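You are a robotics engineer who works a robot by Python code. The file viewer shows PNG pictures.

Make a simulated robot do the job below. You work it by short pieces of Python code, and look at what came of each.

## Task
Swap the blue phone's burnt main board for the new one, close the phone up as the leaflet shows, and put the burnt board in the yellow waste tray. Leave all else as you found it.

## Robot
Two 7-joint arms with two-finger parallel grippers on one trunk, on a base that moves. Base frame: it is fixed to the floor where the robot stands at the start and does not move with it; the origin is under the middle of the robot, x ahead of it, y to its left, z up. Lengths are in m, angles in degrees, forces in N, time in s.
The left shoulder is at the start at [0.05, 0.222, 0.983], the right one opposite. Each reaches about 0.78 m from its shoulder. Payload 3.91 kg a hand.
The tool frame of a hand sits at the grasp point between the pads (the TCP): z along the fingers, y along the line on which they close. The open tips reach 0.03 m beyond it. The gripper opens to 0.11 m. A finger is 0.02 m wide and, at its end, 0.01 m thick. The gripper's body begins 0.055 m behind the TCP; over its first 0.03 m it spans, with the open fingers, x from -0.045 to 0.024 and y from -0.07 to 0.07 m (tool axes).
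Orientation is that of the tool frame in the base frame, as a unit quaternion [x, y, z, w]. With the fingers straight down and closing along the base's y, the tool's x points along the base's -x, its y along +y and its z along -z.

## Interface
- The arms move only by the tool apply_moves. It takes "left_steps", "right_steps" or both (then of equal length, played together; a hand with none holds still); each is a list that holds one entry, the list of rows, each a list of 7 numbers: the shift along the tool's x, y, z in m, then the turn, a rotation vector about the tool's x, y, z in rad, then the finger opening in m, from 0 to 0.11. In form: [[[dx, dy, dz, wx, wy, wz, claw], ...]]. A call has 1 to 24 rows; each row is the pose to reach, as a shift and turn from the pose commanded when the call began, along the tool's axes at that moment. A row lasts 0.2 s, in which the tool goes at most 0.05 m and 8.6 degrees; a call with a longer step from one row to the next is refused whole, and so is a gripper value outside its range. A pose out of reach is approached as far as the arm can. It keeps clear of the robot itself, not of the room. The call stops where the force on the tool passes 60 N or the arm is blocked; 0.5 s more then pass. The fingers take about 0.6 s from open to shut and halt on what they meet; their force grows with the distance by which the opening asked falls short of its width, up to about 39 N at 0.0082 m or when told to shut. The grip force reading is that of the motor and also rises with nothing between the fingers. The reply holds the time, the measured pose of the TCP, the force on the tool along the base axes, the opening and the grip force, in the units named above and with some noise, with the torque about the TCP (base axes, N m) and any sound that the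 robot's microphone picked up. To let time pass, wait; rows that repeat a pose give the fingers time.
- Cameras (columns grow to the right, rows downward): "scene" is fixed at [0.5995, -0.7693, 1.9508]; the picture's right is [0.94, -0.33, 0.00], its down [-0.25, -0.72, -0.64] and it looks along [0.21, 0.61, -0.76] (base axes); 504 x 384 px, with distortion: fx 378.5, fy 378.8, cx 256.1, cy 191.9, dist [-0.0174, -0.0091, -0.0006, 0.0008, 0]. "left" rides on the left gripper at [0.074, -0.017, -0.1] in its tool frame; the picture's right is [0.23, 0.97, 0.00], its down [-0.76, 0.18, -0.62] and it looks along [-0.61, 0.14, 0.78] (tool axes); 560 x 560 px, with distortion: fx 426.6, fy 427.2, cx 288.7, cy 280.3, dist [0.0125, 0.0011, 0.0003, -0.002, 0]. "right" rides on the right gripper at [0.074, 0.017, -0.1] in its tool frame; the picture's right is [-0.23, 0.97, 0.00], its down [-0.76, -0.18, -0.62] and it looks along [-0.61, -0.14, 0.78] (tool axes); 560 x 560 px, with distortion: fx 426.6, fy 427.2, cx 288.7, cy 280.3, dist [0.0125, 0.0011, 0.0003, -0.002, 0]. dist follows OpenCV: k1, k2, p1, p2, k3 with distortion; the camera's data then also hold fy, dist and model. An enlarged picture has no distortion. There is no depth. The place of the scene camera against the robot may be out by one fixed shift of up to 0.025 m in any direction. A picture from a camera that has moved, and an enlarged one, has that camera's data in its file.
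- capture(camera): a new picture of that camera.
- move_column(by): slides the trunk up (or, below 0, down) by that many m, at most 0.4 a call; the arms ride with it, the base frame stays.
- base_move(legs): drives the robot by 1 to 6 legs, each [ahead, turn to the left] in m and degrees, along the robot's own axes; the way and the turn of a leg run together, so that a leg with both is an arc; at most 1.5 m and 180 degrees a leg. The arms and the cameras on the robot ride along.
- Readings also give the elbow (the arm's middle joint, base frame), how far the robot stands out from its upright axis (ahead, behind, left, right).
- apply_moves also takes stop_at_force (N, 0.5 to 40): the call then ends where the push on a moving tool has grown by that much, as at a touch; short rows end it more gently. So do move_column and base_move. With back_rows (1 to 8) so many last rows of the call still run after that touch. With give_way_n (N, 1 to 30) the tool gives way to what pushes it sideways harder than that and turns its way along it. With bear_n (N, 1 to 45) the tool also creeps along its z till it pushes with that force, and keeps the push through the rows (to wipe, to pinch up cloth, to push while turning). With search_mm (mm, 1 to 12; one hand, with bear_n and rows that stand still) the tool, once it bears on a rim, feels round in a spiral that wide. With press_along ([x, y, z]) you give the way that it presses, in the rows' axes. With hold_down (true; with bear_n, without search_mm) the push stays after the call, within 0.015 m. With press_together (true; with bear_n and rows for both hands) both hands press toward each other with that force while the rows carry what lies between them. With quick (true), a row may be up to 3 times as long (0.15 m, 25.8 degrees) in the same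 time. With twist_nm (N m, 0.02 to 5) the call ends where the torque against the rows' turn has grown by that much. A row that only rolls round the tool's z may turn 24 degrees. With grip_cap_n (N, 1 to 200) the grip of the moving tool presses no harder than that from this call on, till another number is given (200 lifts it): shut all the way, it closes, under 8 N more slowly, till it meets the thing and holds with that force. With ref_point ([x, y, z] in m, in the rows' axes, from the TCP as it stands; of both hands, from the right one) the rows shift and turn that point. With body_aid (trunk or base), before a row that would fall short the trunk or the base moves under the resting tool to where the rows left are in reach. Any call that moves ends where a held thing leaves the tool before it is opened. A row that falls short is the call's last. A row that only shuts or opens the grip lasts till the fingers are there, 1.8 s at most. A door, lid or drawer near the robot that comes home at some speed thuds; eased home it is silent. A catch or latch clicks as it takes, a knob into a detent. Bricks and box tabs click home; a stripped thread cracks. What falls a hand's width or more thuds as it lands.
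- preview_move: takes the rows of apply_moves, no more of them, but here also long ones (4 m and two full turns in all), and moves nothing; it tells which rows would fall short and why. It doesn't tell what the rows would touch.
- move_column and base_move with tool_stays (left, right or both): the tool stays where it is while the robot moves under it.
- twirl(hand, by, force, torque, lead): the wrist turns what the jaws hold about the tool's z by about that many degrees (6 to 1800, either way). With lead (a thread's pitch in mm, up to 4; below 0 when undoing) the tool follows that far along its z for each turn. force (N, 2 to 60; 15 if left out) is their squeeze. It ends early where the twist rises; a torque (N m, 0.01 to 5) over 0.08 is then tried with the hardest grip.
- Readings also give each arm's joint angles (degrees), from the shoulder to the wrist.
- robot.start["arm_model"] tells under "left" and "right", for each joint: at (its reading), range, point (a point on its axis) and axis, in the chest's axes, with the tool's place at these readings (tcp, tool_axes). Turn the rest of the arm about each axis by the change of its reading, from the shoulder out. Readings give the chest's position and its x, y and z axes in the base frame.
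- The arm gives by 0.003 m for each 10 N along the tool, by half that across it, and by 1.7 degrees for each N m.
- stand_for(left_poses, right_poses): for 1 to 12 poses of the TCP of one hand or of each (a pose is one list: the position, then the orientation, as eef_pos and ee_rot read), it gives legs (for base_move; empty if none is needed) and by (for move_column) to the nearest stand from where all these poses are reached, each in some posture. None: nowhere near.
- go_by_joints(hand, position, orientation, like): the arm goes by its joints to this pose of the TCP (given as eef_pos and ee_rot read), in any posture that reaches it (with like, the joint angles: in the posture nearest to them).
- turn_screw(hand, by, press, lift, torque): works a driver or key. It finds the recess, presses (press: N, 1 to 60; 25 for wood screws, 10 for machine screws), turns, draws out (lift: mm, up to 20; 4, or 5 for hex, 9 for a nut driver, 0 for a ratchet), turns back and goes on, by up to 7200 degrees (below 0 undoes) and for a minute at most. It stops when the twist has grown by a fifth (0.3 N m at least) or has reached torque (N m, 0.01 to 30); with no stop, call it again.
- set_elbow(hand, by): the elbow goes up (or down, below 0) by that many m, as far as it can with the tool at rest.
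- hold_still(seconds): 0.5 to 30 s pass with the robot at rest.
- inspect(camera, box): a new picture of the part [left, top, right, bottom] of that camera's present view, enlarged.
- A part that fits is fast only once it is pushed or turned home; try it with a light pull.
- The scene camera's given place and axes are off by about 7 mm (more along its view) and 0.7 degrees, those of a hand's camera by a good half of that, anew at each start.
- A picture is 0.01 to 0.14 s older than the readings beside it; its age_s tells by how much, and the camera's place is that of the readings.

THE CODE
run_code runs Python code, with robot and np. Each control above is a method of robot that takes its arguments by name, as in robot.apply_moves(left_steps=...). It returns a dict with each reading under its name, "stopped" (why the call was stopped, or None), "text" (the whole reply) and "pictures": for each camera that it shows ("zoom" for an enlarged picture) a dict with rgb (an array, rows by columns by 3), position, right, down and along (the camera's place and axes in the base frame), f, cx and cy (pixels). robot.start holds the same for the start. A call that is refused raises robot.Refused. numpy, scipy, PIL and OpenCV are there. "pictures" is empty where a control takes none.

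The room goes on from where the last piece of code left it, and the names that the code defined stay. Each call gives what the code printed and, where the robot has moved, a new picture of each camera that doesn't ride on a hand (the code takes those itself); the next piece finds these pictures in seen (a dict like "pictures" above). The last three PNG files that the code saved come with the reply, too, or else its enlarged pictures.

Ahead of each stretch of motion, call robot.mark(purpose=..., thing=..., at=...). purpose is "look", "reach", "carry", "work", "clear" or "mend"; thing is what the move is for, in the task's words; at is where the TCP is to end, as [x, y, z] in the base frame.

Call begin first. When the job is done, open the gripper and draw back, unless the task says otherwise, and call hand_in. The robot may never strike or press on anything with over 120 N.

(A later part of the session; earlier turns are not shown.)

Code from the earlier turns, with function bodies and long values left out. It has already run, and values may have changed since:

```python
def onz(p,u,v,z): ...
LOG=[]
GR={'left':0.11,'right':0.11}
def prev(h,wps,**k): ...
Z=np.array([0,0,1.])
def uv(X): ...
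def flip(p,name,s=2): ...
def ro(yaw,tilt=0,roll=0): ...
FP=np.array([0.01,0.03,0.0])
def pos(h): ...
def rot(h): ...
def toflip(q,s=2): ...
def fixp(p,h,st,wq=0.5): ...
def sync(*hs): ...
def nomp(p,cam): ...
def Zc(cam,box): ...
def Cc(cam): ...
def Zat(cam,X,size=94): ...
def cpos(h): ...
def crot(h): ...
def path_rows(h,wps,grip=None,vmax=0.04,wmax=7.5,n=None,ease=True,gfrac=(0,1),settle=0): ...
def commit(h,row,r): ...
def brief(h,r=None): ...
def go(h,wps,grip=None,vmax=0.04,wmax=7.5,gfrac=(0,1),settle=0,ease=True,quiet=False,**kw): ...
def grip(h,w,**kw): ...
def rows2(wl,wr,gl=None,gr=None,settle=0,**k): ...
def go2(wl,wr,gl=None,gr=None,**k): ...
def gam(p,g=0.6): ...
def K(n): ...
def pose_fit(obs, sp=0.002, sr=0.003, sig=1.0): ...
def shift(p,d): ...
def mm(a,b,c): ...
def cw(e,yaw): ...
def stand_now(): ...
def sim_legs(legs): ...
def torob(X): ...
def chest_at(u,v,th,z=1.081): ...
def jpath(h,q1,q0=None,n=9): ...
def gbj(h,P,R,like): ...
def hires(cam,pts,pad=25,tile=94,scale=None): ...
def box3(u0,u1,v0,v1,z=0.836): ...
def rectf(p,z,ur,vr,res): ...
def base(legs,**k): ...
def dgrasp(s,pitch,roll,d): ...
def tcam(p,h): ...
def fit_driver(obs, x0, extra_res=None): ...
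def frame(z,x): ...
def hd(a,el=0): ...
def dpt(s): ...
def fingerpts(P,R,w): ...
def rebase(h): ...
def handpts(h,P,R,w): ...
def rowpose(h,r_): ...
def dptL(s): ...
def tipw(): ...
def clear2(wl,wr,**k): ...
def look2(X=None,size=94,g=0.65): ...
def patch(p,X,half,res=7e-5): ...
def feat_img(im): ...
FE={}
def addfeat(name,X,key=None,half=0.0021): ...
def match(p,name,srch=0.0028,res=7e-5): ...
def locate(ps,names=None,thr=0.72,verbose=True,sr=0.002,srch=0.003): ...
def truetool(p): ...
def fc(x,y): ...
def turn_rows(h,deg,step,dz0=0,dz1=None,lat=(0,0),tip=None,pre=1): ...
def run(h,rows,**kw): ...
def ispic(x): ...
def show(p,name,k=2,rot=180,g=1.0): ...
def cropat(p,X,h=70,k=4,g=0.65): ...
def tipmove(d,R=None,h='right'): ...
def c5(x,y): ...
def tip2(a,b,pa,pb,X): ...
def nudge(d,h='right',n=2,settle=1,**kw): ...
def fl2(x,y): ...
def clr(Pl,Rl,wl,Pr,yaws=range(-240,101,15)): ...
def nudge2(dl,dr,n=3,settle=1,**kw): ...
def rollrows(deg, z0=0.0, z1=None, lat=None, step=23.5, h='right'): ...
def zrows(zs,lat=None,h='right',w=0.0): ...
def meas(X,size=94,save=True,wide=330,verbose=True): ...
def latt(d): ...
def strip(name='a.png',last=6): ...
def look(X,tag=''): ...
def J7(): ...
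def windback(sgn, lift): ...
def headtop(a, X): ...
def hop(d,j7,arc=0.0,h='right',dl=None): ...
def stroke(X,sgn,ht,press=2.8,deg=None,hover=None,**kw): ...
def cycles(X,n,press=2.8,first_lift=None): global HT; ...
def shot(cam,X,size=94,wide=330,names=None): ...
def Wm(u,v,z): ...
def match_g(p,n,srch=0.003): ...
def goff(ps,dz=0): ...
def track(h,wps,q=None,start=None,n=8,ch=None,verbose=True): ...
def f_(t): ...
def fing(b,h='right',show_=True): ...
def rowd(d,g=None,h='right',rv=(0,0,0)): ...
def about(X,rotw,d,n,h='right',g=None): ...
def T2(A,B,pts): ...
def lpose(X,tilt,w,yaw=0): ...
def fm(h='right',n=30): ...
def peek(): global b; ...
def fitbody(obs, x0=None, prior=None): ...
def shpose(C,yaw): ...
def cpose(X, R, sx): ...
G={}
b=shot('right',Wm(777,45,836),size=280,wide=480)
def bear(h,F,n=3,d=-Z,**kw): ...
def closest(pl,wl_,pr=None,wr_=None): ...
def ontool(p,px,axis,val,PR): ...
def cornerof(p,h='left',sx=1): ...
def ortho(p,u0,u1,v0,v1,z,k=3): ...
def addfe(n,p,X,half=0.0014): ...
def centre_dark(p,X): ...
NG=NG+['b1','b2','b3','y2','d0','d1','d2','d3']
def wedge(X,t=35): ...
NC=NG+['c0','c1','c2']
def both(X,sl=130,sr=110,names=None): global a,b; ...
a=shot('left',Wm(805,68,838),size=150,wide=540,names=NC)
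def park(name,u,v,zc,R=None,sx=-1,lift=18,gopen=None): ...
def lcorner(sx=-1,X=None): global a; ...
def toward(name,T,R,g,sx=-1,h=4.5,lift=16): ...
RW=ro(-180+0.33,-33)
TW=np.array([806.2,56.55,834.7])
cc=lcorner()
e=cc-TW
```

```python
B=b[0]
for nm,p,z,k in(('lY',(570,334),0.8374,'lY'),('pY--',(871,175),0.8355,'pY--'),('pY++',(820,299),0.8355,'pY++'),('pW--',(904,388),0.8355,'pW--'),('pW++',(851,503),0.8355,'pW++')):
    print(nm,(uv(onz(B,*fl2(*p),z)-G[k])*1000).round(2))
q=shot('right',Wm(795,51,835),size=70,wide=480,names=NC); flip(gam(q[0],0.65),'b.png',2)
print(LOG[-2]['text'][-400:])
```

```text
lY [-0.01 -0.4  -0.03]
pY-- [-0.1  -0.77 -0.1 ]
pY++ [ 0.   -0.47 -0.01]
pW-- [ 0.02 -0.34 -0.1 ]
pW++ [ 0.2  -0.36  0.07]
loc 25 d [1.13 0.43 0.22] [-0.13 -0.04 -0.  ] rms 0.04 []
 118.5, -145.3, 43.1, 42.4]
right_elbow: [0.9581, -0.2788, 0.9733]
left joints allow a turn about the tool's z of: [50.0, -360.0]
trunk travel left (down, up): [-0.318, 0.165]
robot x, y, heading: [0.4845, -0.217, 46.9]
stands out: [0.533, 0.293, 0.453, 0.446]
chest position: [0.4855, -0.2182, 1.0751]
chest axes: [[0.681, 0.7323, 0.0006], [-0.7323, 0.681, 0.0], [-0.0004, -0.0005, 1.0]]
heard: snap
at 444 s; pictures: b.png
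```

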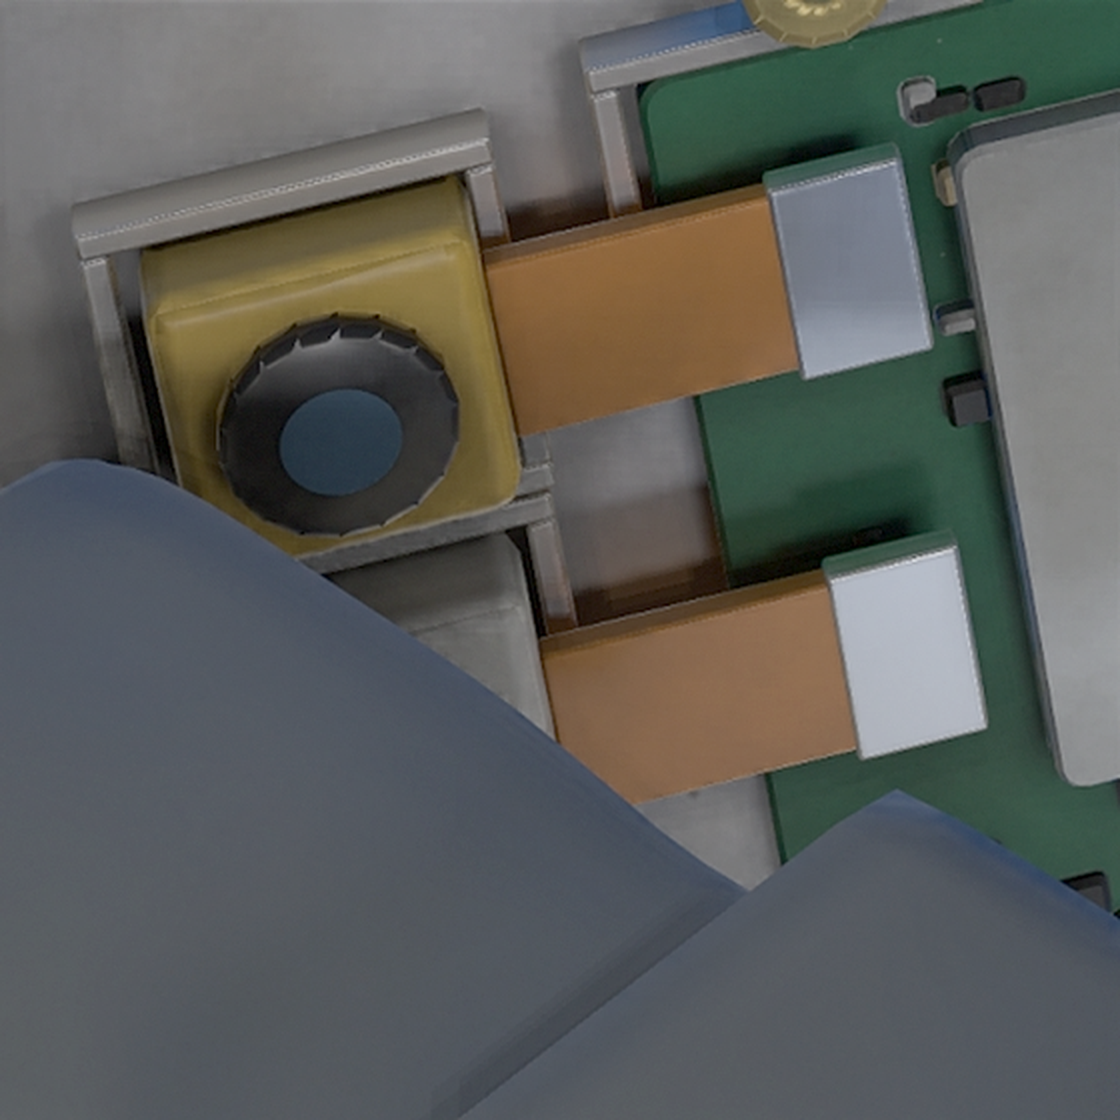

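```python
robot.mark(purpose='mend',thing='white camera that slipped from the fingers',at=[float(x) for x in cpose(Wm(804.7,56.4,835.2),ro(-168,-33),-1)[0]])
GR['left']=0.0076; rebase('left')
cc=lcorner(); X=pos('left')+rot('left').apply([-FP[0],0,FP[1]])
TW=np.array([804.7,56.4,835.2])
e=cc-TW; rv=rot('left').inv()  # turn about the corner
rows=about(X,np.radians(12)*Z,mm(-e[0]+0.7,-e[1],-0.2),3,'left',0.0138)
run('left',rows)
cc=lcorner(); flip(gam(a[0],0.65),'a.png',2)
```

```text
loc 18 d [ 0.33 -2.22  0.58] [ 0.11  0.04 -0.01] rms 0.031 []
corner [806.23  55.26 838.94]
left t 444.6 uvz [0.7978 0.0555 0.8692] err [ 0.5 -1.   1. ] ytr [-167.9   -33.2    -0.22] F [-0.  -0.2  0.9] w 0.014 ff 0.0 J [  88   36  -96  108   58  -63 -124] stop None
  > right_still pressing with: 7
  M [-0.01, 0.04, -0.04]
loc 12 d [-0.37 -0.67 -0.26] [0.02 0.04 0.12] rms 0.029 []
corner [805.26  56.76 838.94]
at 445 s; pictures: scene, a.png
```

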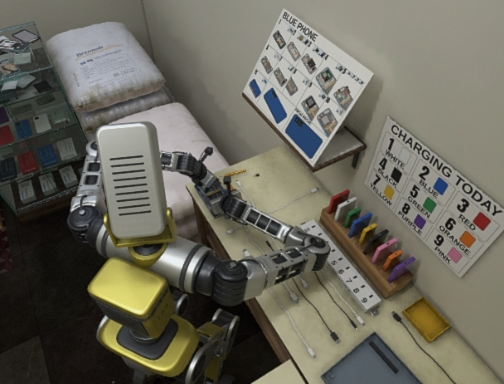

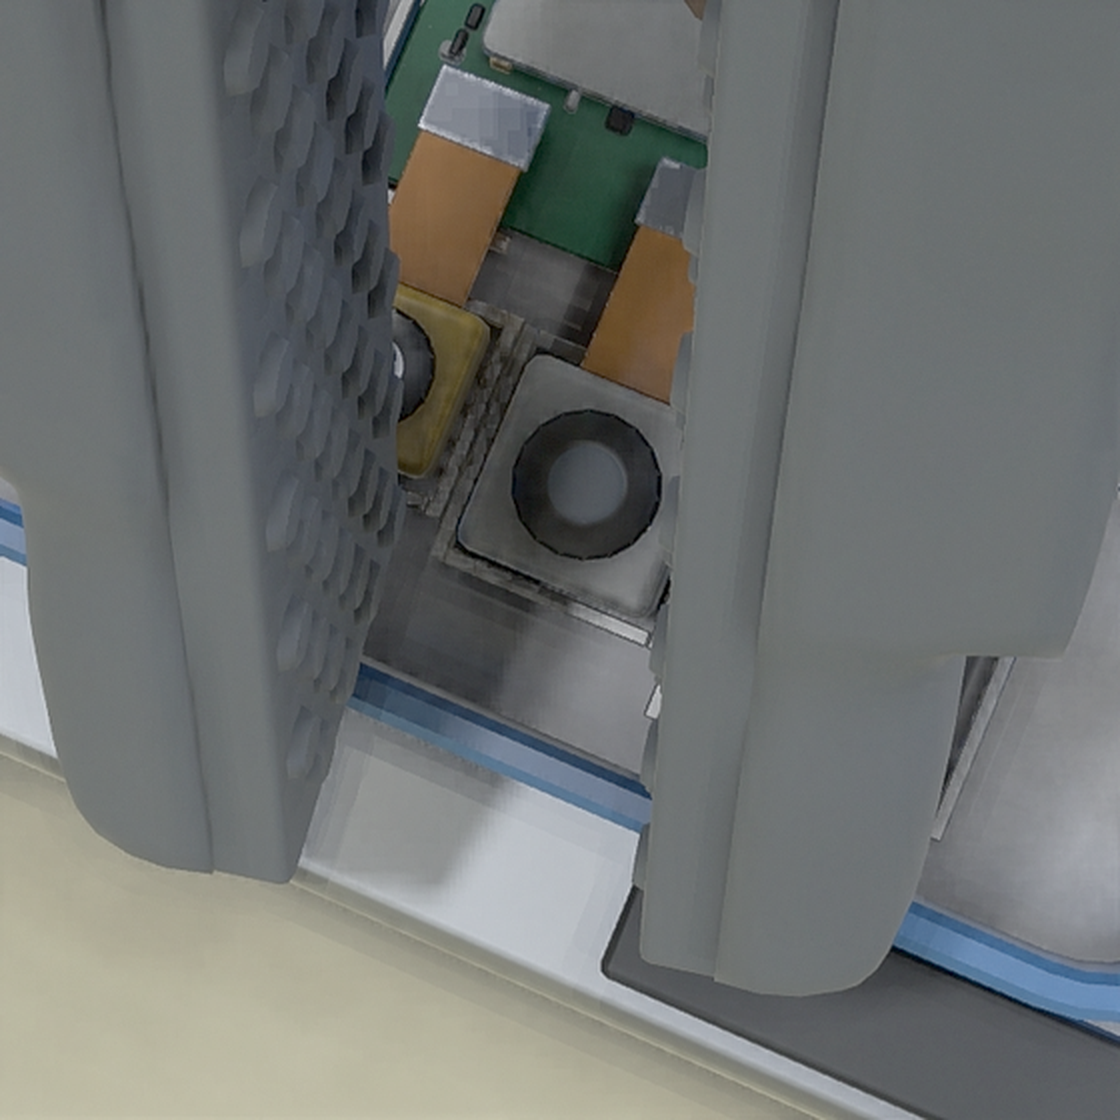

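```python
e=cc-TW
nudge(mm(-e[0]-0.2,-0.6*e[1],-e[2]-0.5),'left',n=5,settle=1,stop_at_force=2.2)
cc=lcorner(); flip(gam(a[0],0.65),'a.png',2)
def overlap(Q):
    P,R=truetool(a[0]); t=R.inv().apply(Q-P)*1000; print('overlap from side face',round(t[0]+10,2),'from end',round(30.05-t[2],2),'y',t[1].round(2))
overlap(Wm(806.35,51.55,837.35)); overlap(Wm(804.5,48.7,837.35))
```

```text
left t 445.9 uvz [0.7979 0.0551 0.8651] err [ 1.3 -1.2  1.1] ytr [-167.93  -33.24   -0.23] F [-0.1  0.5  1.6] w 0.014 ff 0.3 J [  87   36  -96  108   58  -62 -124] stop None
  > right_still pressing with: 7
  M [-0.03, -0.07, -0.01]
loc 12 d [-0.82 -0.9   0.07] [0.03 0.04 0.03] rms 0.025 []
corner [804.92  56.14 835.18]
overlap from side face 1.92 from end 2.12 y 4.77
overlap from side face -0.08 from end 3.45 y 7.17
at 446 s; pictures: scene, a.png
```

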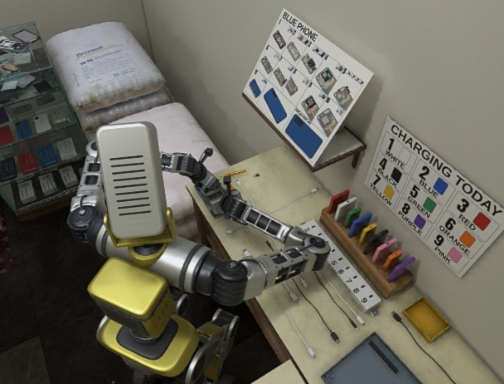

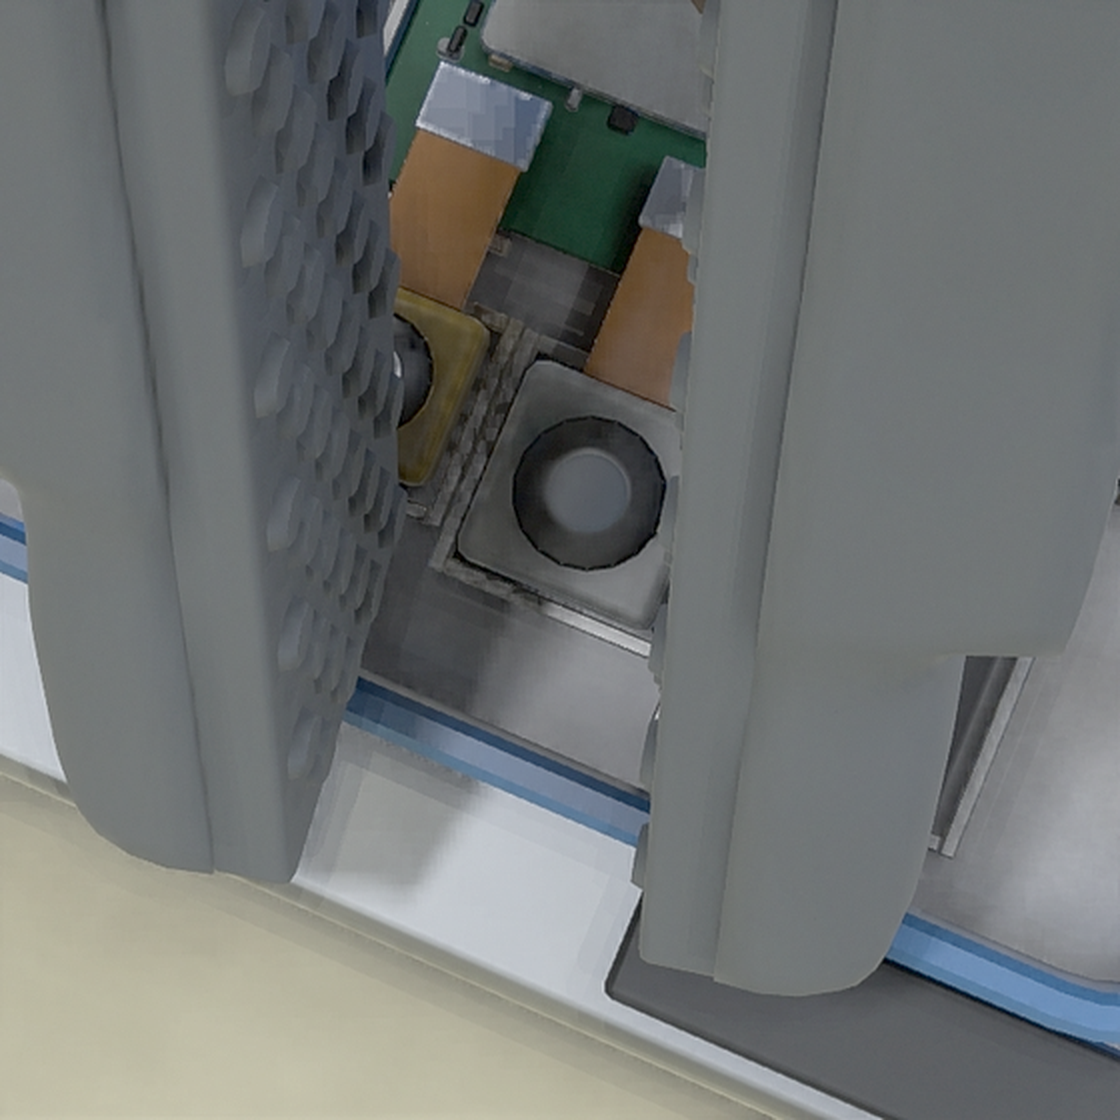

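```python
run('left',[rowd(np.zeros(3),0.0108,'left')]+[rowd(np.zeros(3),0.0076,'left')]*3)
robot.mark(purpose='work',thing='white camera, to unplug it',at=[float(x) for x in pos('left')+mm(0,0,6)])
nudge(mm(-0.4,0,4.5),'left',n=5,settle=1); brief('right')
c=both(Wm(802,56,838),150,130); print('corner',cornerof(a[0],'left',-1).round(2))
```

```text
left t 447.4 uvz [0.7978 0.0555 0.8652] err [ 1.2 -0.8  1.2] ytr [-168.13  -32.94   -0.22] F [-0.4  0.1  2.3] w 0.0099 ff 8.2 J [  87   36  -96  108   58  -62 -124] stop None
  > left_mean force: [0.26, -0.31, 2.28]
  > right_mean force: [0.09, 0.1, 7.61]
  > right_still pressing with: 7
  M [0.0, -0.01, 0.0]
left t 449.1 uvz [0.7962 0.0544 0.8695] err [-0.  -1.9  1. ] ytr [-168.09  -32.88   -0.26] F [-1.4 -0.8  0.6] w 0.0094 ff 7.8 J [  88   36  -96  108   59  -63 -124] stop None
  > right_still pressing with: 7
  > heard: pop
  M [-0.01, -0.03, 0.04]
right t 449.1 uvz [ 0.7768 -0.0241  0.8633] err [-0.2 -1.1 -0.3] ytr [-90.18 -55.6   -0.01] F [ 0.1 -0.7  6.9] w 0.0683 ff 0.1 J [  66   37  -85  119 -145   43   42] stop None
loc 13 d [ 0.26 -0.47 -0.01] [-0.   -0.02  0.05] rms 0.03 []
loc 24 d [ 0.75 -0.56  0.12] [ 0.04 -0.13 -0.06] rms 0.105 ['b3', 'b2', 'b3']
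pad corners [[821.04, 54.42, 849.91], [805.18, 51.11, 839.44], [819.09, 63.62, 849.95], [803.23, 60.31, 839.48]] mid [812.14  57.36 844.69]
corner [804.21  55.71 839.46]
at 449 s; pictures: scene, a.png, b.png
```

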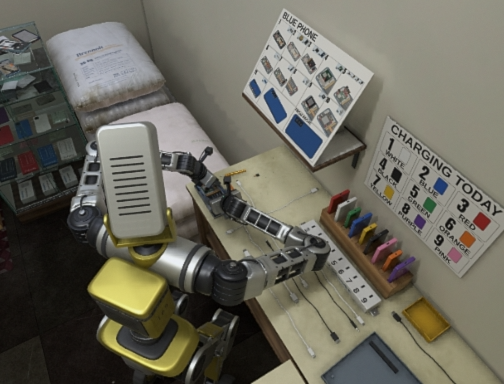

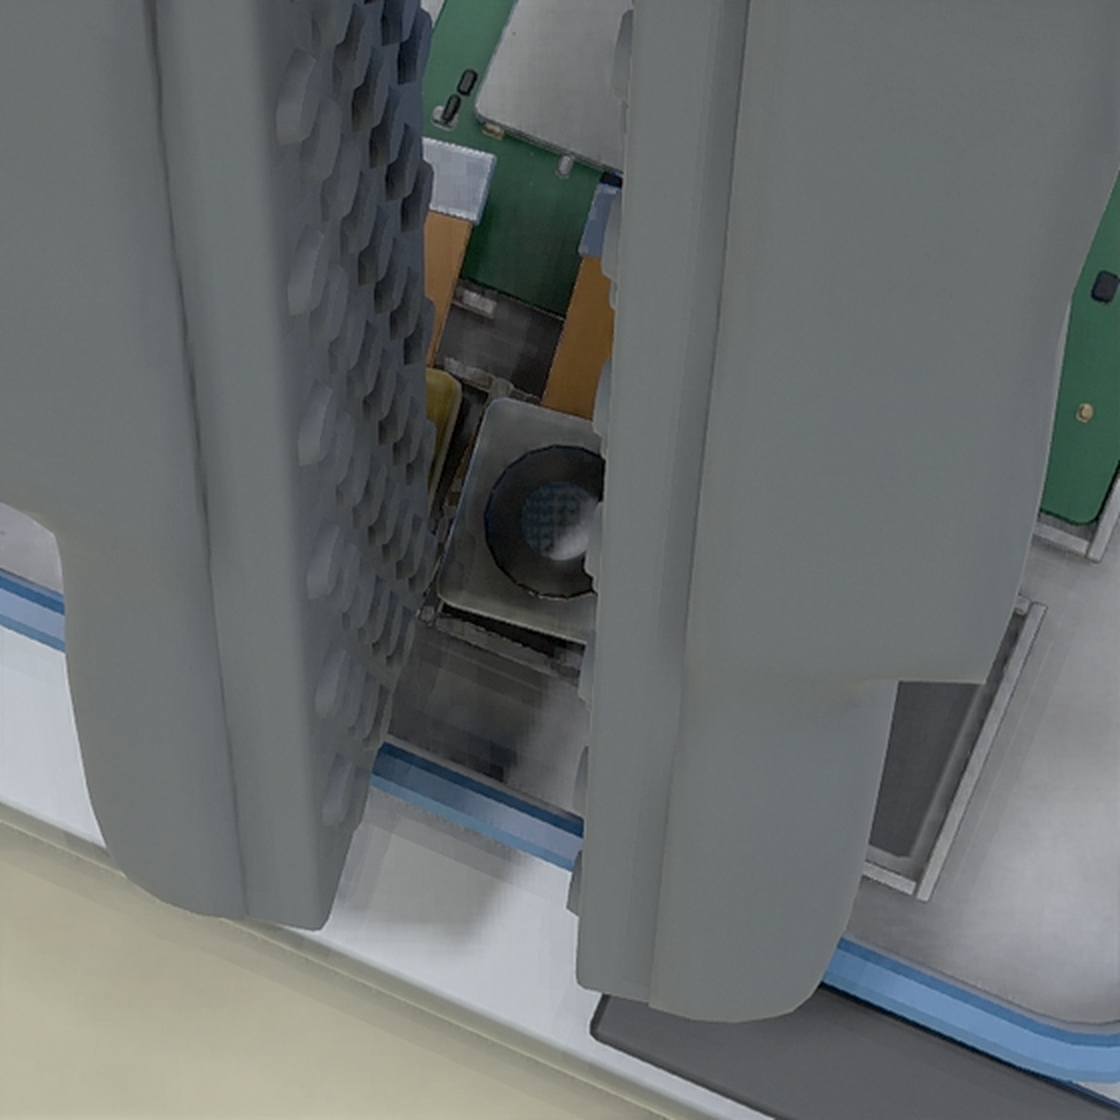

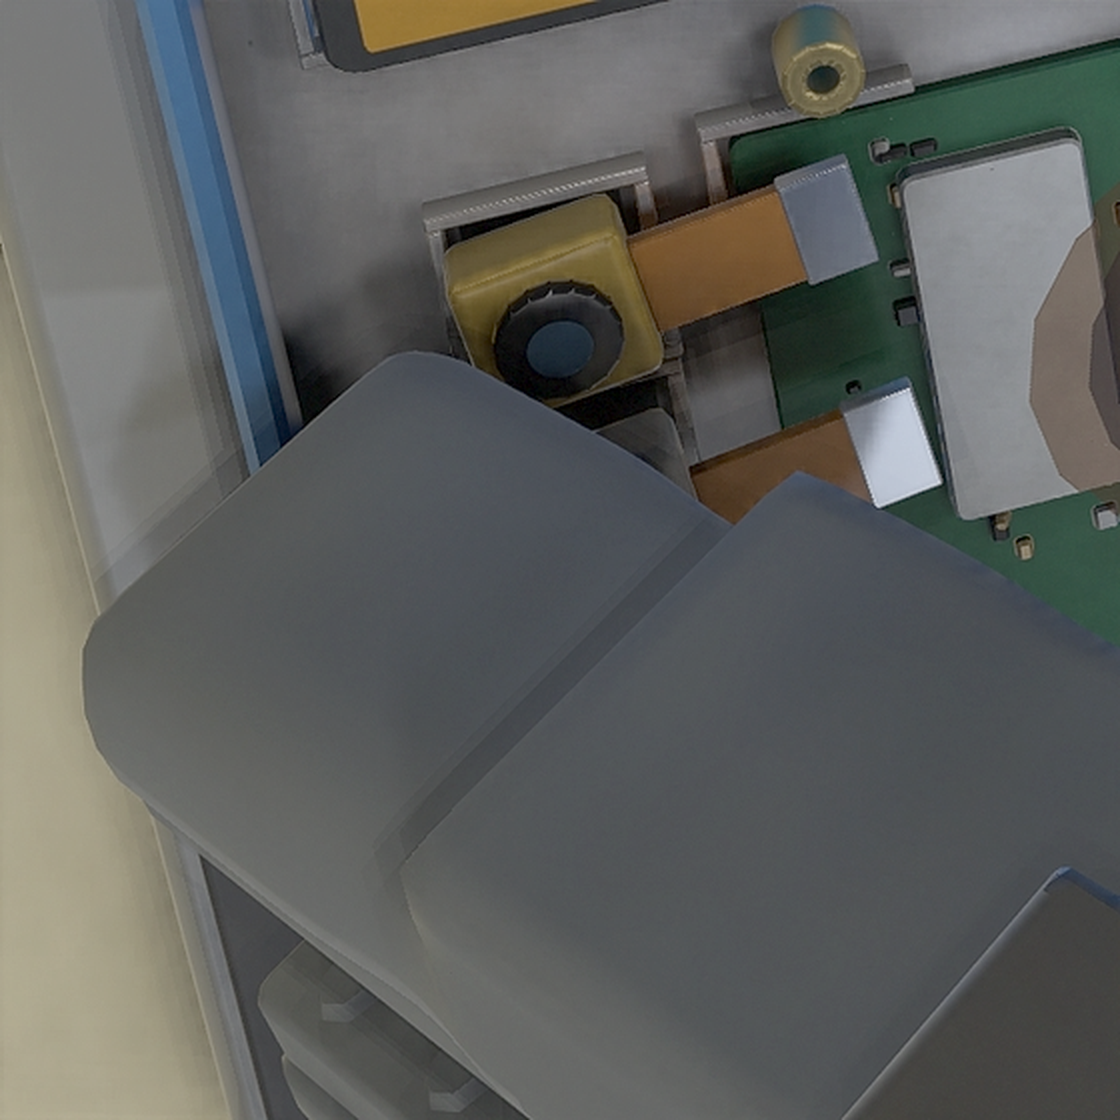

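```python
o=T2(a[0],b[0],{'p+-':((580,255),(843,409)),'p--':((597,184),(909,385))})
print('lens ray at plug z+1.9',uv(onz(a[0],*fl2(558,520),o['p+-'][2]+0.0019))*1000, 'expected lens z', 837.35+(839.46-835.18))
```

```text
p+- [788.8   51.06 838.8 ] 0.0
p-- [785.49  50.51 838.97] 0.1
lens ray at plug z+1.9 [800.7999  55.1646 840.7001] expected lens z 841.6300000000001
at 449 s; pictures: none, as the robot has not moved
```

```python
park('white camera',955,35,822.0,R=ro(-178,-33))
q=shot('right',Wm(795,48,835),size=100,wide=480,names=NC); flip(gam(q[0],0.65),'b.png',2)
```

```text
7 every row is in reach
left t 451.0 uvz [0.9476 0.0365 0.8547] err [ 0.6  1.7 -0.8] ytr [-177.71  -33.03   -0.2 ] F [-0.1  0.3 -0.4] w 0.0094 ff 8.0 J [  84    9  -92   64   72  -54 -154] stop None
  > right_still pressing with: 7
  CMD reset left
left t 452.5 uvz [0.9463 0.0364 0.8535] err [0. 0. 0.] ytr [-177.78  -33.07   -0.2 ] F [-1.7  0.1  0.6] w 0.0094 ff 7.2 J [  84    9  -92   64   72  -54 -154] stop stopped in row 5 (left hand): the force on the tool changed by as much as was asked; the commanded pose now lies on the row's line, as far along as the tool got
  > right_still pressing with: 7
  > stopped in row 5 (left hand): the force on the tool changed by as much as was asked; the commanded pose now lies on the row's line, as far along as the tool got
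  M [0.03, -0.01, 0.0]
off [-0.8  1.7  1.5]
left t 453.0 uvz [0.9475 0.037  0.8532] err [ 1.2  0.6 -0.3] ytr [-177.67  -33.06   -0.23] F [-0.7  0.2  0.1] w 0.0135 ff 0.0 J [  84    9  -92   64   72  -54 -154] stop None
  > left_mean force: [0.39, 0.35, -0.2]
  > right_mean force: [0.38, -0.42, 6.28]
  > right_still pressing with: 7
  M [0.01, -0.05, -0.01]
loc 32 d [ 0.08 -1.97  0.12] [ 0.06 -0.08  0.06] rms 0.108 ['b3', 'b1', 'b2', 'b3']
at 453 s; pictures: scene, a.png, b.png
```

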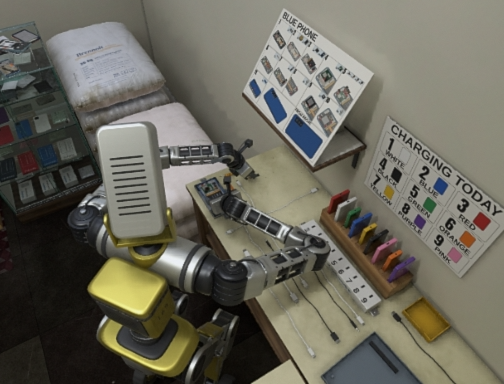

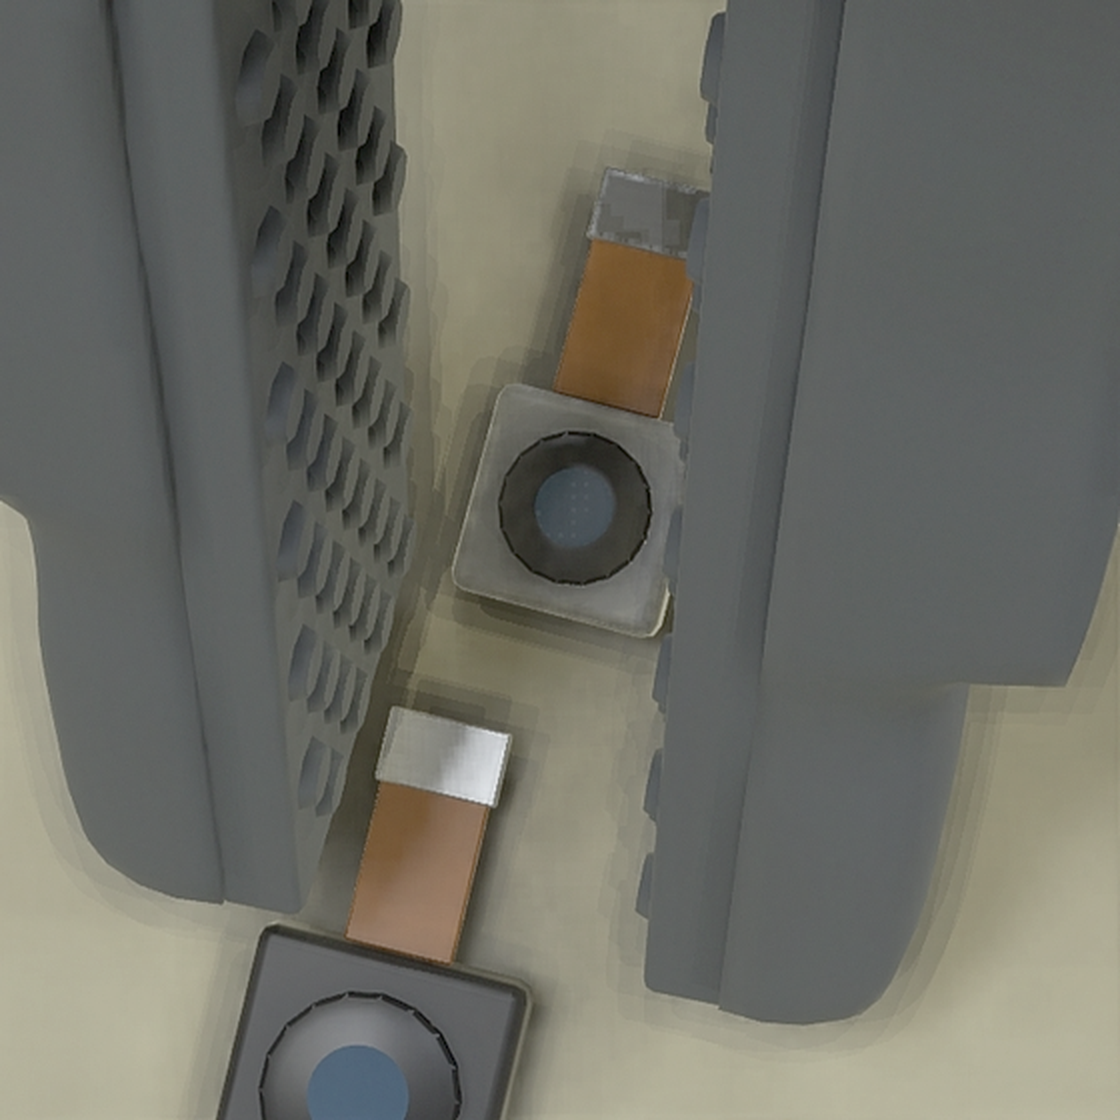

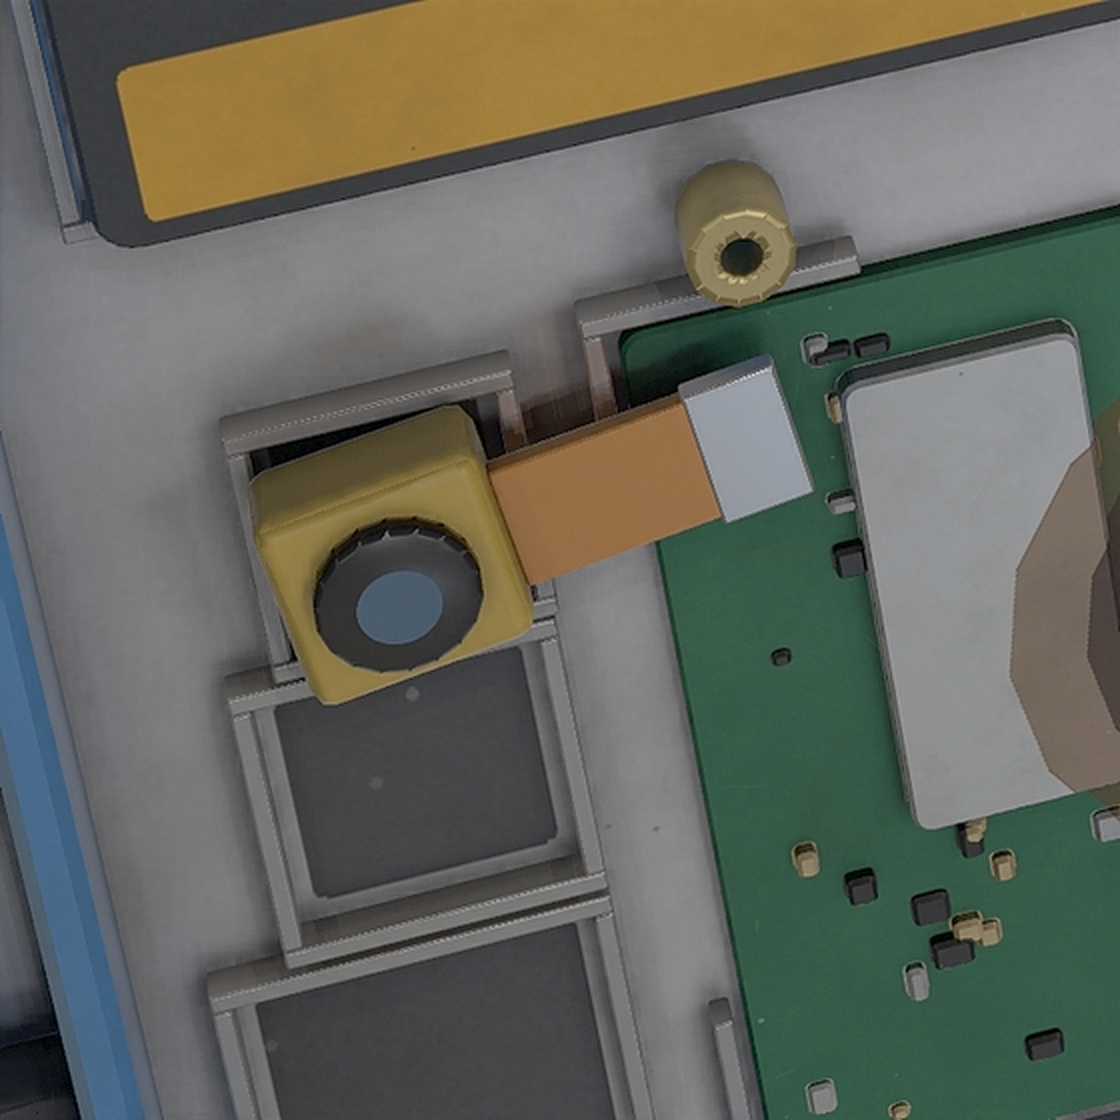

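```python
def resid(ps,names):
    for n in names:
        o=[]
        for p in ps:
            m=match(p,n,0.0015)
            if m and m[0]>0.7: o.append((uv(onz(p,*m[1],FE[n][0][2])-FE[n][0])*1000).round(2)[:2].tolist())
        print(n,o,end='; ')
    print()
q=shot('right',Wm(775,52,835),size=200,wide=480,names=[n for n in NG if n[0] in 'tyd']); resid(q,NC)
flip(gam(q[1],0.65),'b.png',2)
```

```text
loc 26 d [ 0.12 -1.81  0.17] [ 0.   -0.1   0.12] rms 0.044 []
y1 []; y3 [[0.06, -0.2]]; y4 [[0.0, -0.11], [0.01, -0.03]]; t0 [[-0.03, -0.1], [-0.07, -0.01]]; t1 [[-0.01, -0.1], [-0.05, -0.03]]; t2 [[-0.03, -0.02]]; t3 [[-0.01, 0.0]]; t4 [[-0.02, -0.12], [-0.08, -0.04]]; t5 [[-0.05, -0.03]]; t6 [[-0.03, -0.02]]; t7 [[-0.02, -0.02]]; t8 [[-0.01, -0.03]]; t9 [[-0.05, -0.04]]; t10 [[-0.0, -0.06]]; t11 [[-0.02, -0.05]]; e0 [[-0.06, -0.17], [-0.13, -0.02]]; e1 [[-0.07, -0.17], [-0.07, -0.03]]; e2 [[-0.08, -0.2], [-0.14, -0.05]]; e3 [[-0.08, -0.19], [-0.11, -0.14]]; b1 [[0.09, -0.6], [-0.01, -0.49]]; b2 [[0.01, -0.5], [-0.06, -0.41]]; b3 [[0.01, -0.49], [-0.04, -0.4]]; y2 [[-0.01, -0.01], [-0.09, 0.08]]; d0 [[0.02, -0.01], [-0.03, 0.08]]; d1 [[0.02, -0.0], [0.0, 0.1]]; d2 [[-0.01, 0.07]]; d3 [[-0.03, 0.09]]; c0 [[-0.08, -0.2], [-0.2, -0.03]]; c1 [[-0.07, -0.22], [-0.18, -0.07]]; c2 [[-0.08, -0.2], [-0.1, -0.03]];
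at 453 s; pictures: b.png
```

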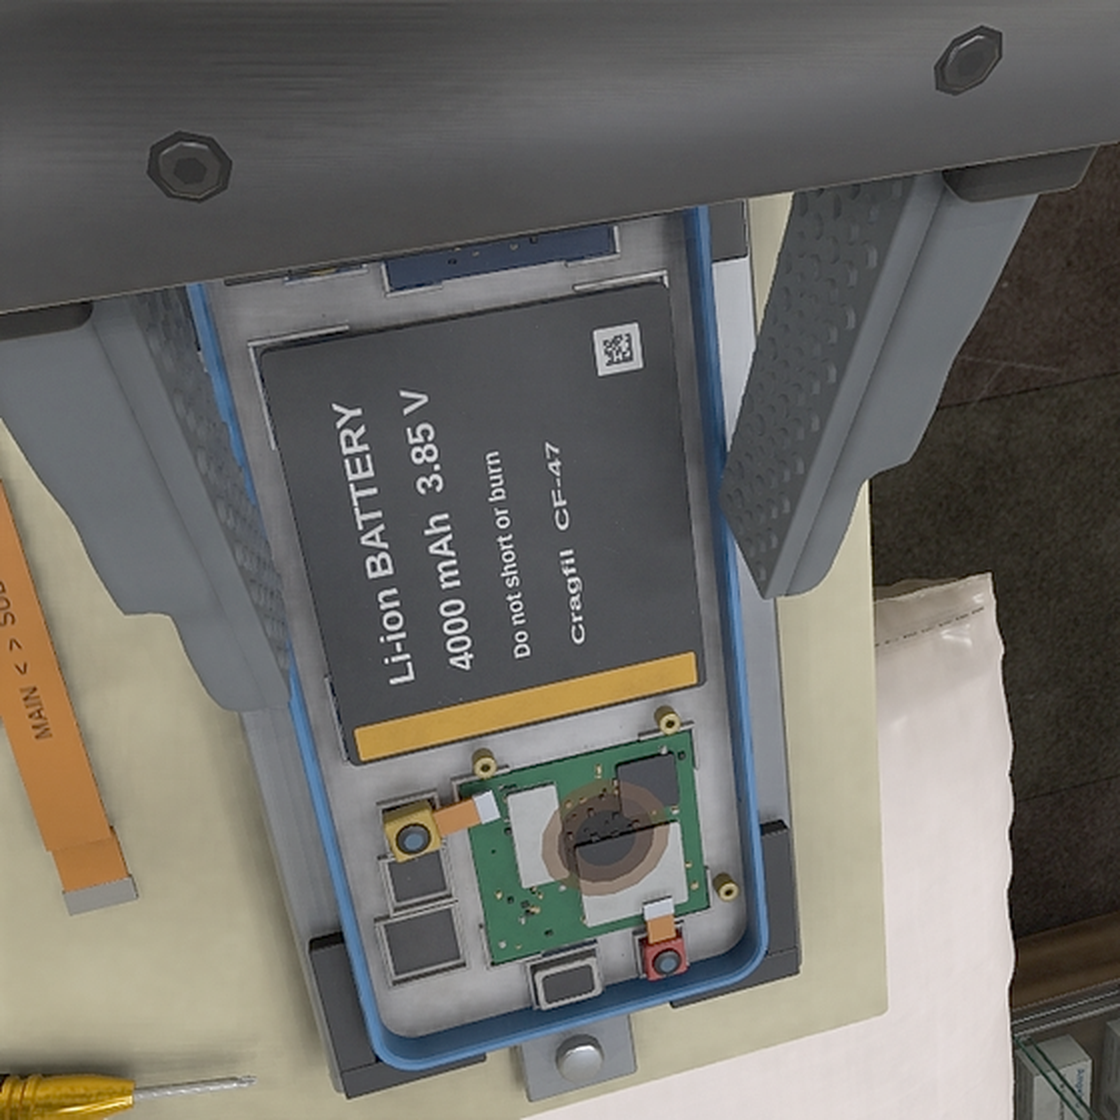

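```python
qy=shot('right',Wm(795,48,835),size=100,wide=480,names=[n for n in NG if n[0] in 'tyd'])[0]
Ly=uv(onz(qy,*fl2(399,607),0.8388))*1000; p1=uv(onz(qy,*fl2(771,367),0.8369))*1000; p2=uv(onz(qy,*fl2(814,491),0.8369))*1000
print(Ly,(p1+p2)/2); dd=Ly-(p1+p2)/2; yawY=np.degrees(np.arctan2(dd[1],dd[0])); print(yawY)
NP=[n for n in NC if n[0]!='b']; NCall=NC; NC=NP
TY=np.array([Ly[0]+1.0,Ly[1]+0.15,836.1])
cc=toward('yellow camera',TY+[0,0.6,0],ro(-180+yawY,-33),0.012,h=5)
flip(gam(a[0],0.65),'a.png',2); b=shot('right',Wm(795,48,835),size=100,wide=480,names=NC); flip(gam(b[0],0.65),'b.png',2)
```

```text
loc 20 d [ 0.02 -1.77  0.16] [-0.01 -0.13  0.1 ] rms 0.041 []
[800.9522  44.0996 838.8   ] [786.1734  42.0918 836.9   ]
7.736255476895731
7 every row is in reach
left t 454.9 uvz [0.7952 0.0414 0.8721] err [ 1.2 -2.4  1. ] ytr [-172.48  -33.31    0.22] F [ 0.2  0.1 -0.4] w 0.0117 ff 0.0 J [  86   36  -94  110   59  -62 -128] stop None
  > right_still pressing with: 7
loc 9 d [ 0.02 -0.17  0.12] [-0.03 -0.02 -0.06] rms 0.036 []
corner [803.35  42.09 842.25]
loc 20 d [-0.19 -1.89  0.18] [ 0.02 -0.19  0.04] rms 0.042 []
at 455 s; pictures: scene, a.png, b.png
```

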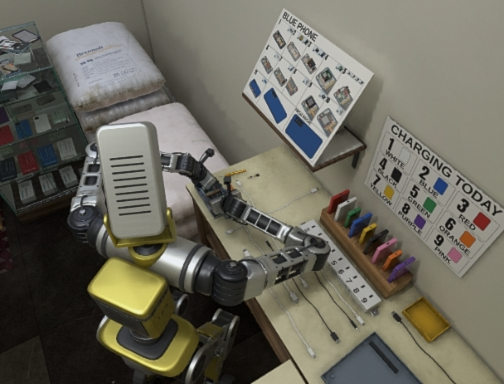

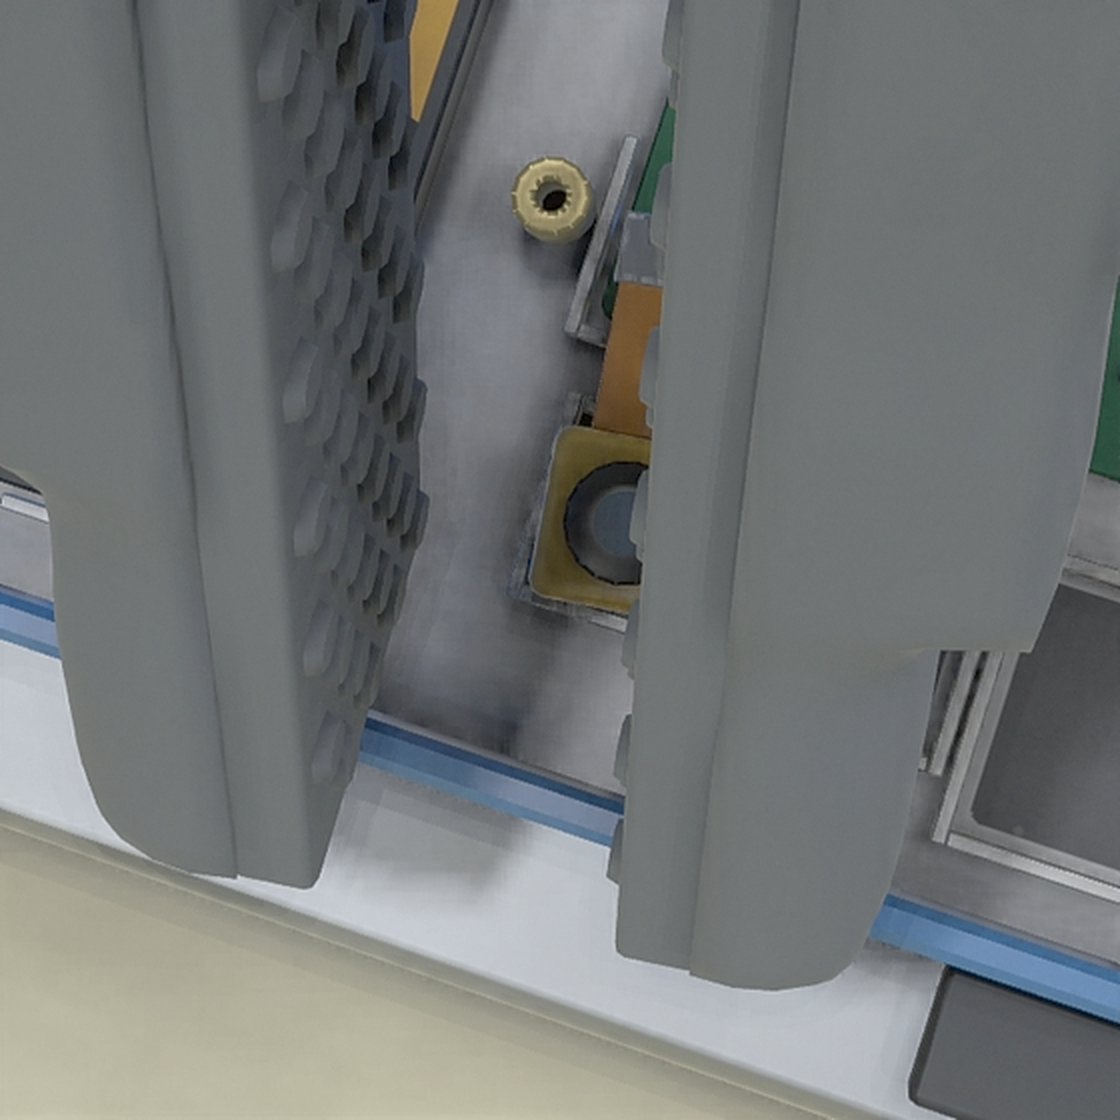

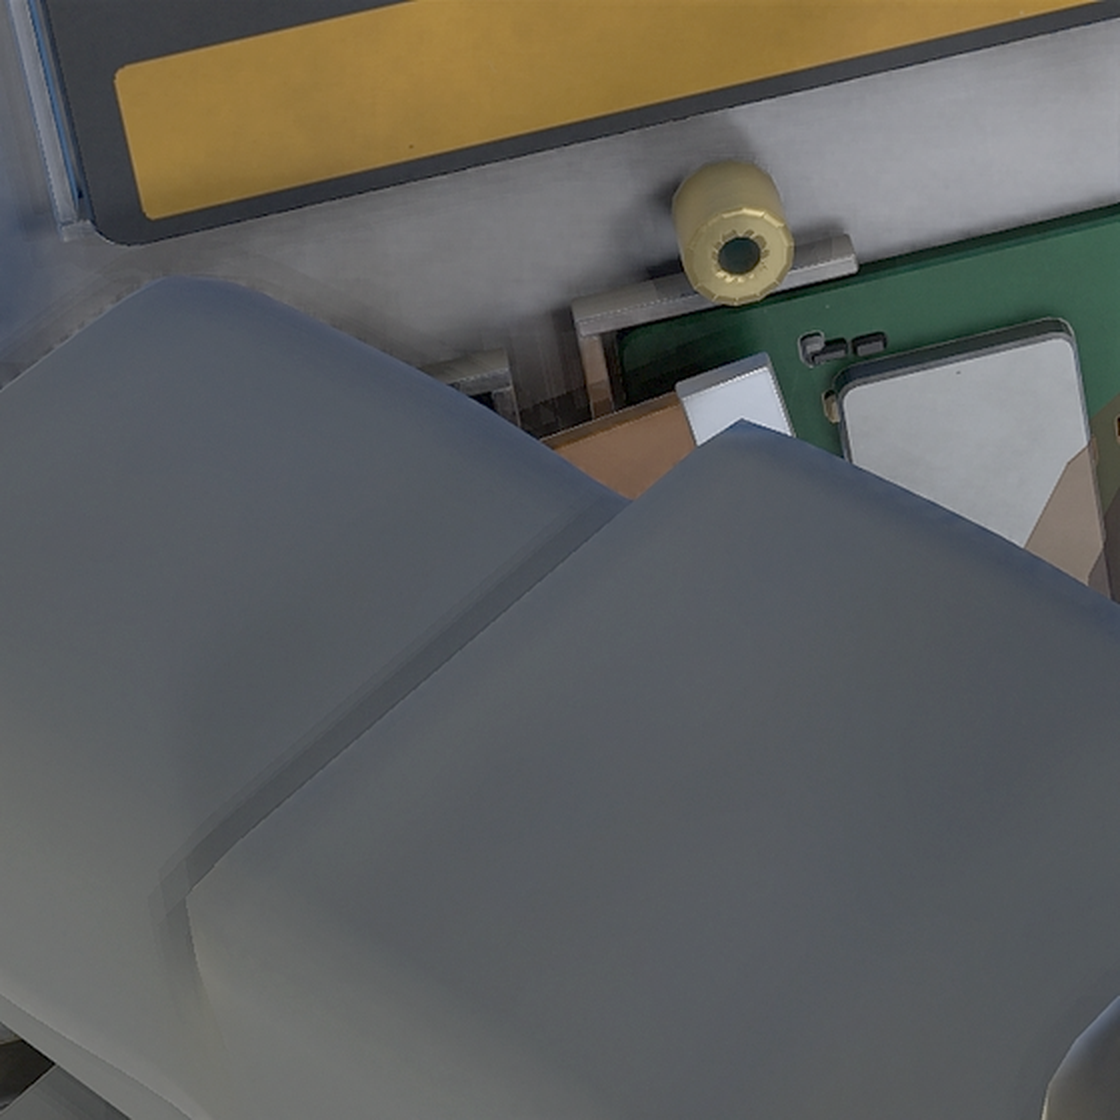

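```python
o=T2(a[0],qy,{'lens':((624,523),(399,607))}); L=uv(o['lens'])*1000
TY=np.array([L[0]+1.0,L[1]+0.15,836.2])
e=cc-TY; nudge(mm(-e[0],-e[1],-2.2),'left',n=2,settle=0); cc=lcorner(); e=cc-TY
if abs(e[1]-0.13*e[0])<1.1 and abs(e[0])<1.5:
    nudge(mm(-0.5*e[0],-0.5*e[1],-e[2]),'left',n=4,settle=1,stop_at_force=2); cc=lcorner()
flip(gam(a[0],0.65),'a.png',2)
```

```text
lens [800.92  44.22 838.64] 0.0
left t 455.6 uvz [0.7921 0.0448 0.869 ] err [-0.5 -1.3  0.1] ytr [-172.56  -33.19    0.21] F [ 0.5 -0.1  0. ] w 0.0117 ff 0.1 J [  85   37  -94  110   59  -62 -129] stop None
  > right_still pressing with: 7
  M [0.02, -0.04, 0.01]
loc 12 d [ 1.62 -1.09  0.43] [-0.03 -0.03 -0.  ] rms 0.038 []
corner [801.8   44.55 839.45]
  CMD reset left
left t 457.1 uvz [0.7927 0.0456 0.8669] err [0. 0. 0.] ytr [-172.49  -33.14    0.2 ] F [ 0.5  0.4 -0.1] w 0.0117 ff 0.1 J [  85   37  -94  110   59  -62 -129] stop stopped in row 5 (left hand): the force on the tool changed by as much as was asked; the commanded pose now lies on the row's line, as far along as the tool got
  > right_still pressing with: 7
  > stopped in row 5 (left hand): the force on the tool changed by as much as was asked; the commanded pose now lies on the row's line, as far along as the tool got
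  M [-0.01, -0.05, -0.02]
loc 12 d [ 0.29 -2.16 -0.48] [-0.04 -0.01 -0.  ] rms 0.033 []
corner [801.04  44.27 836.43]
at 457 s; pictures: scene, a.png
```

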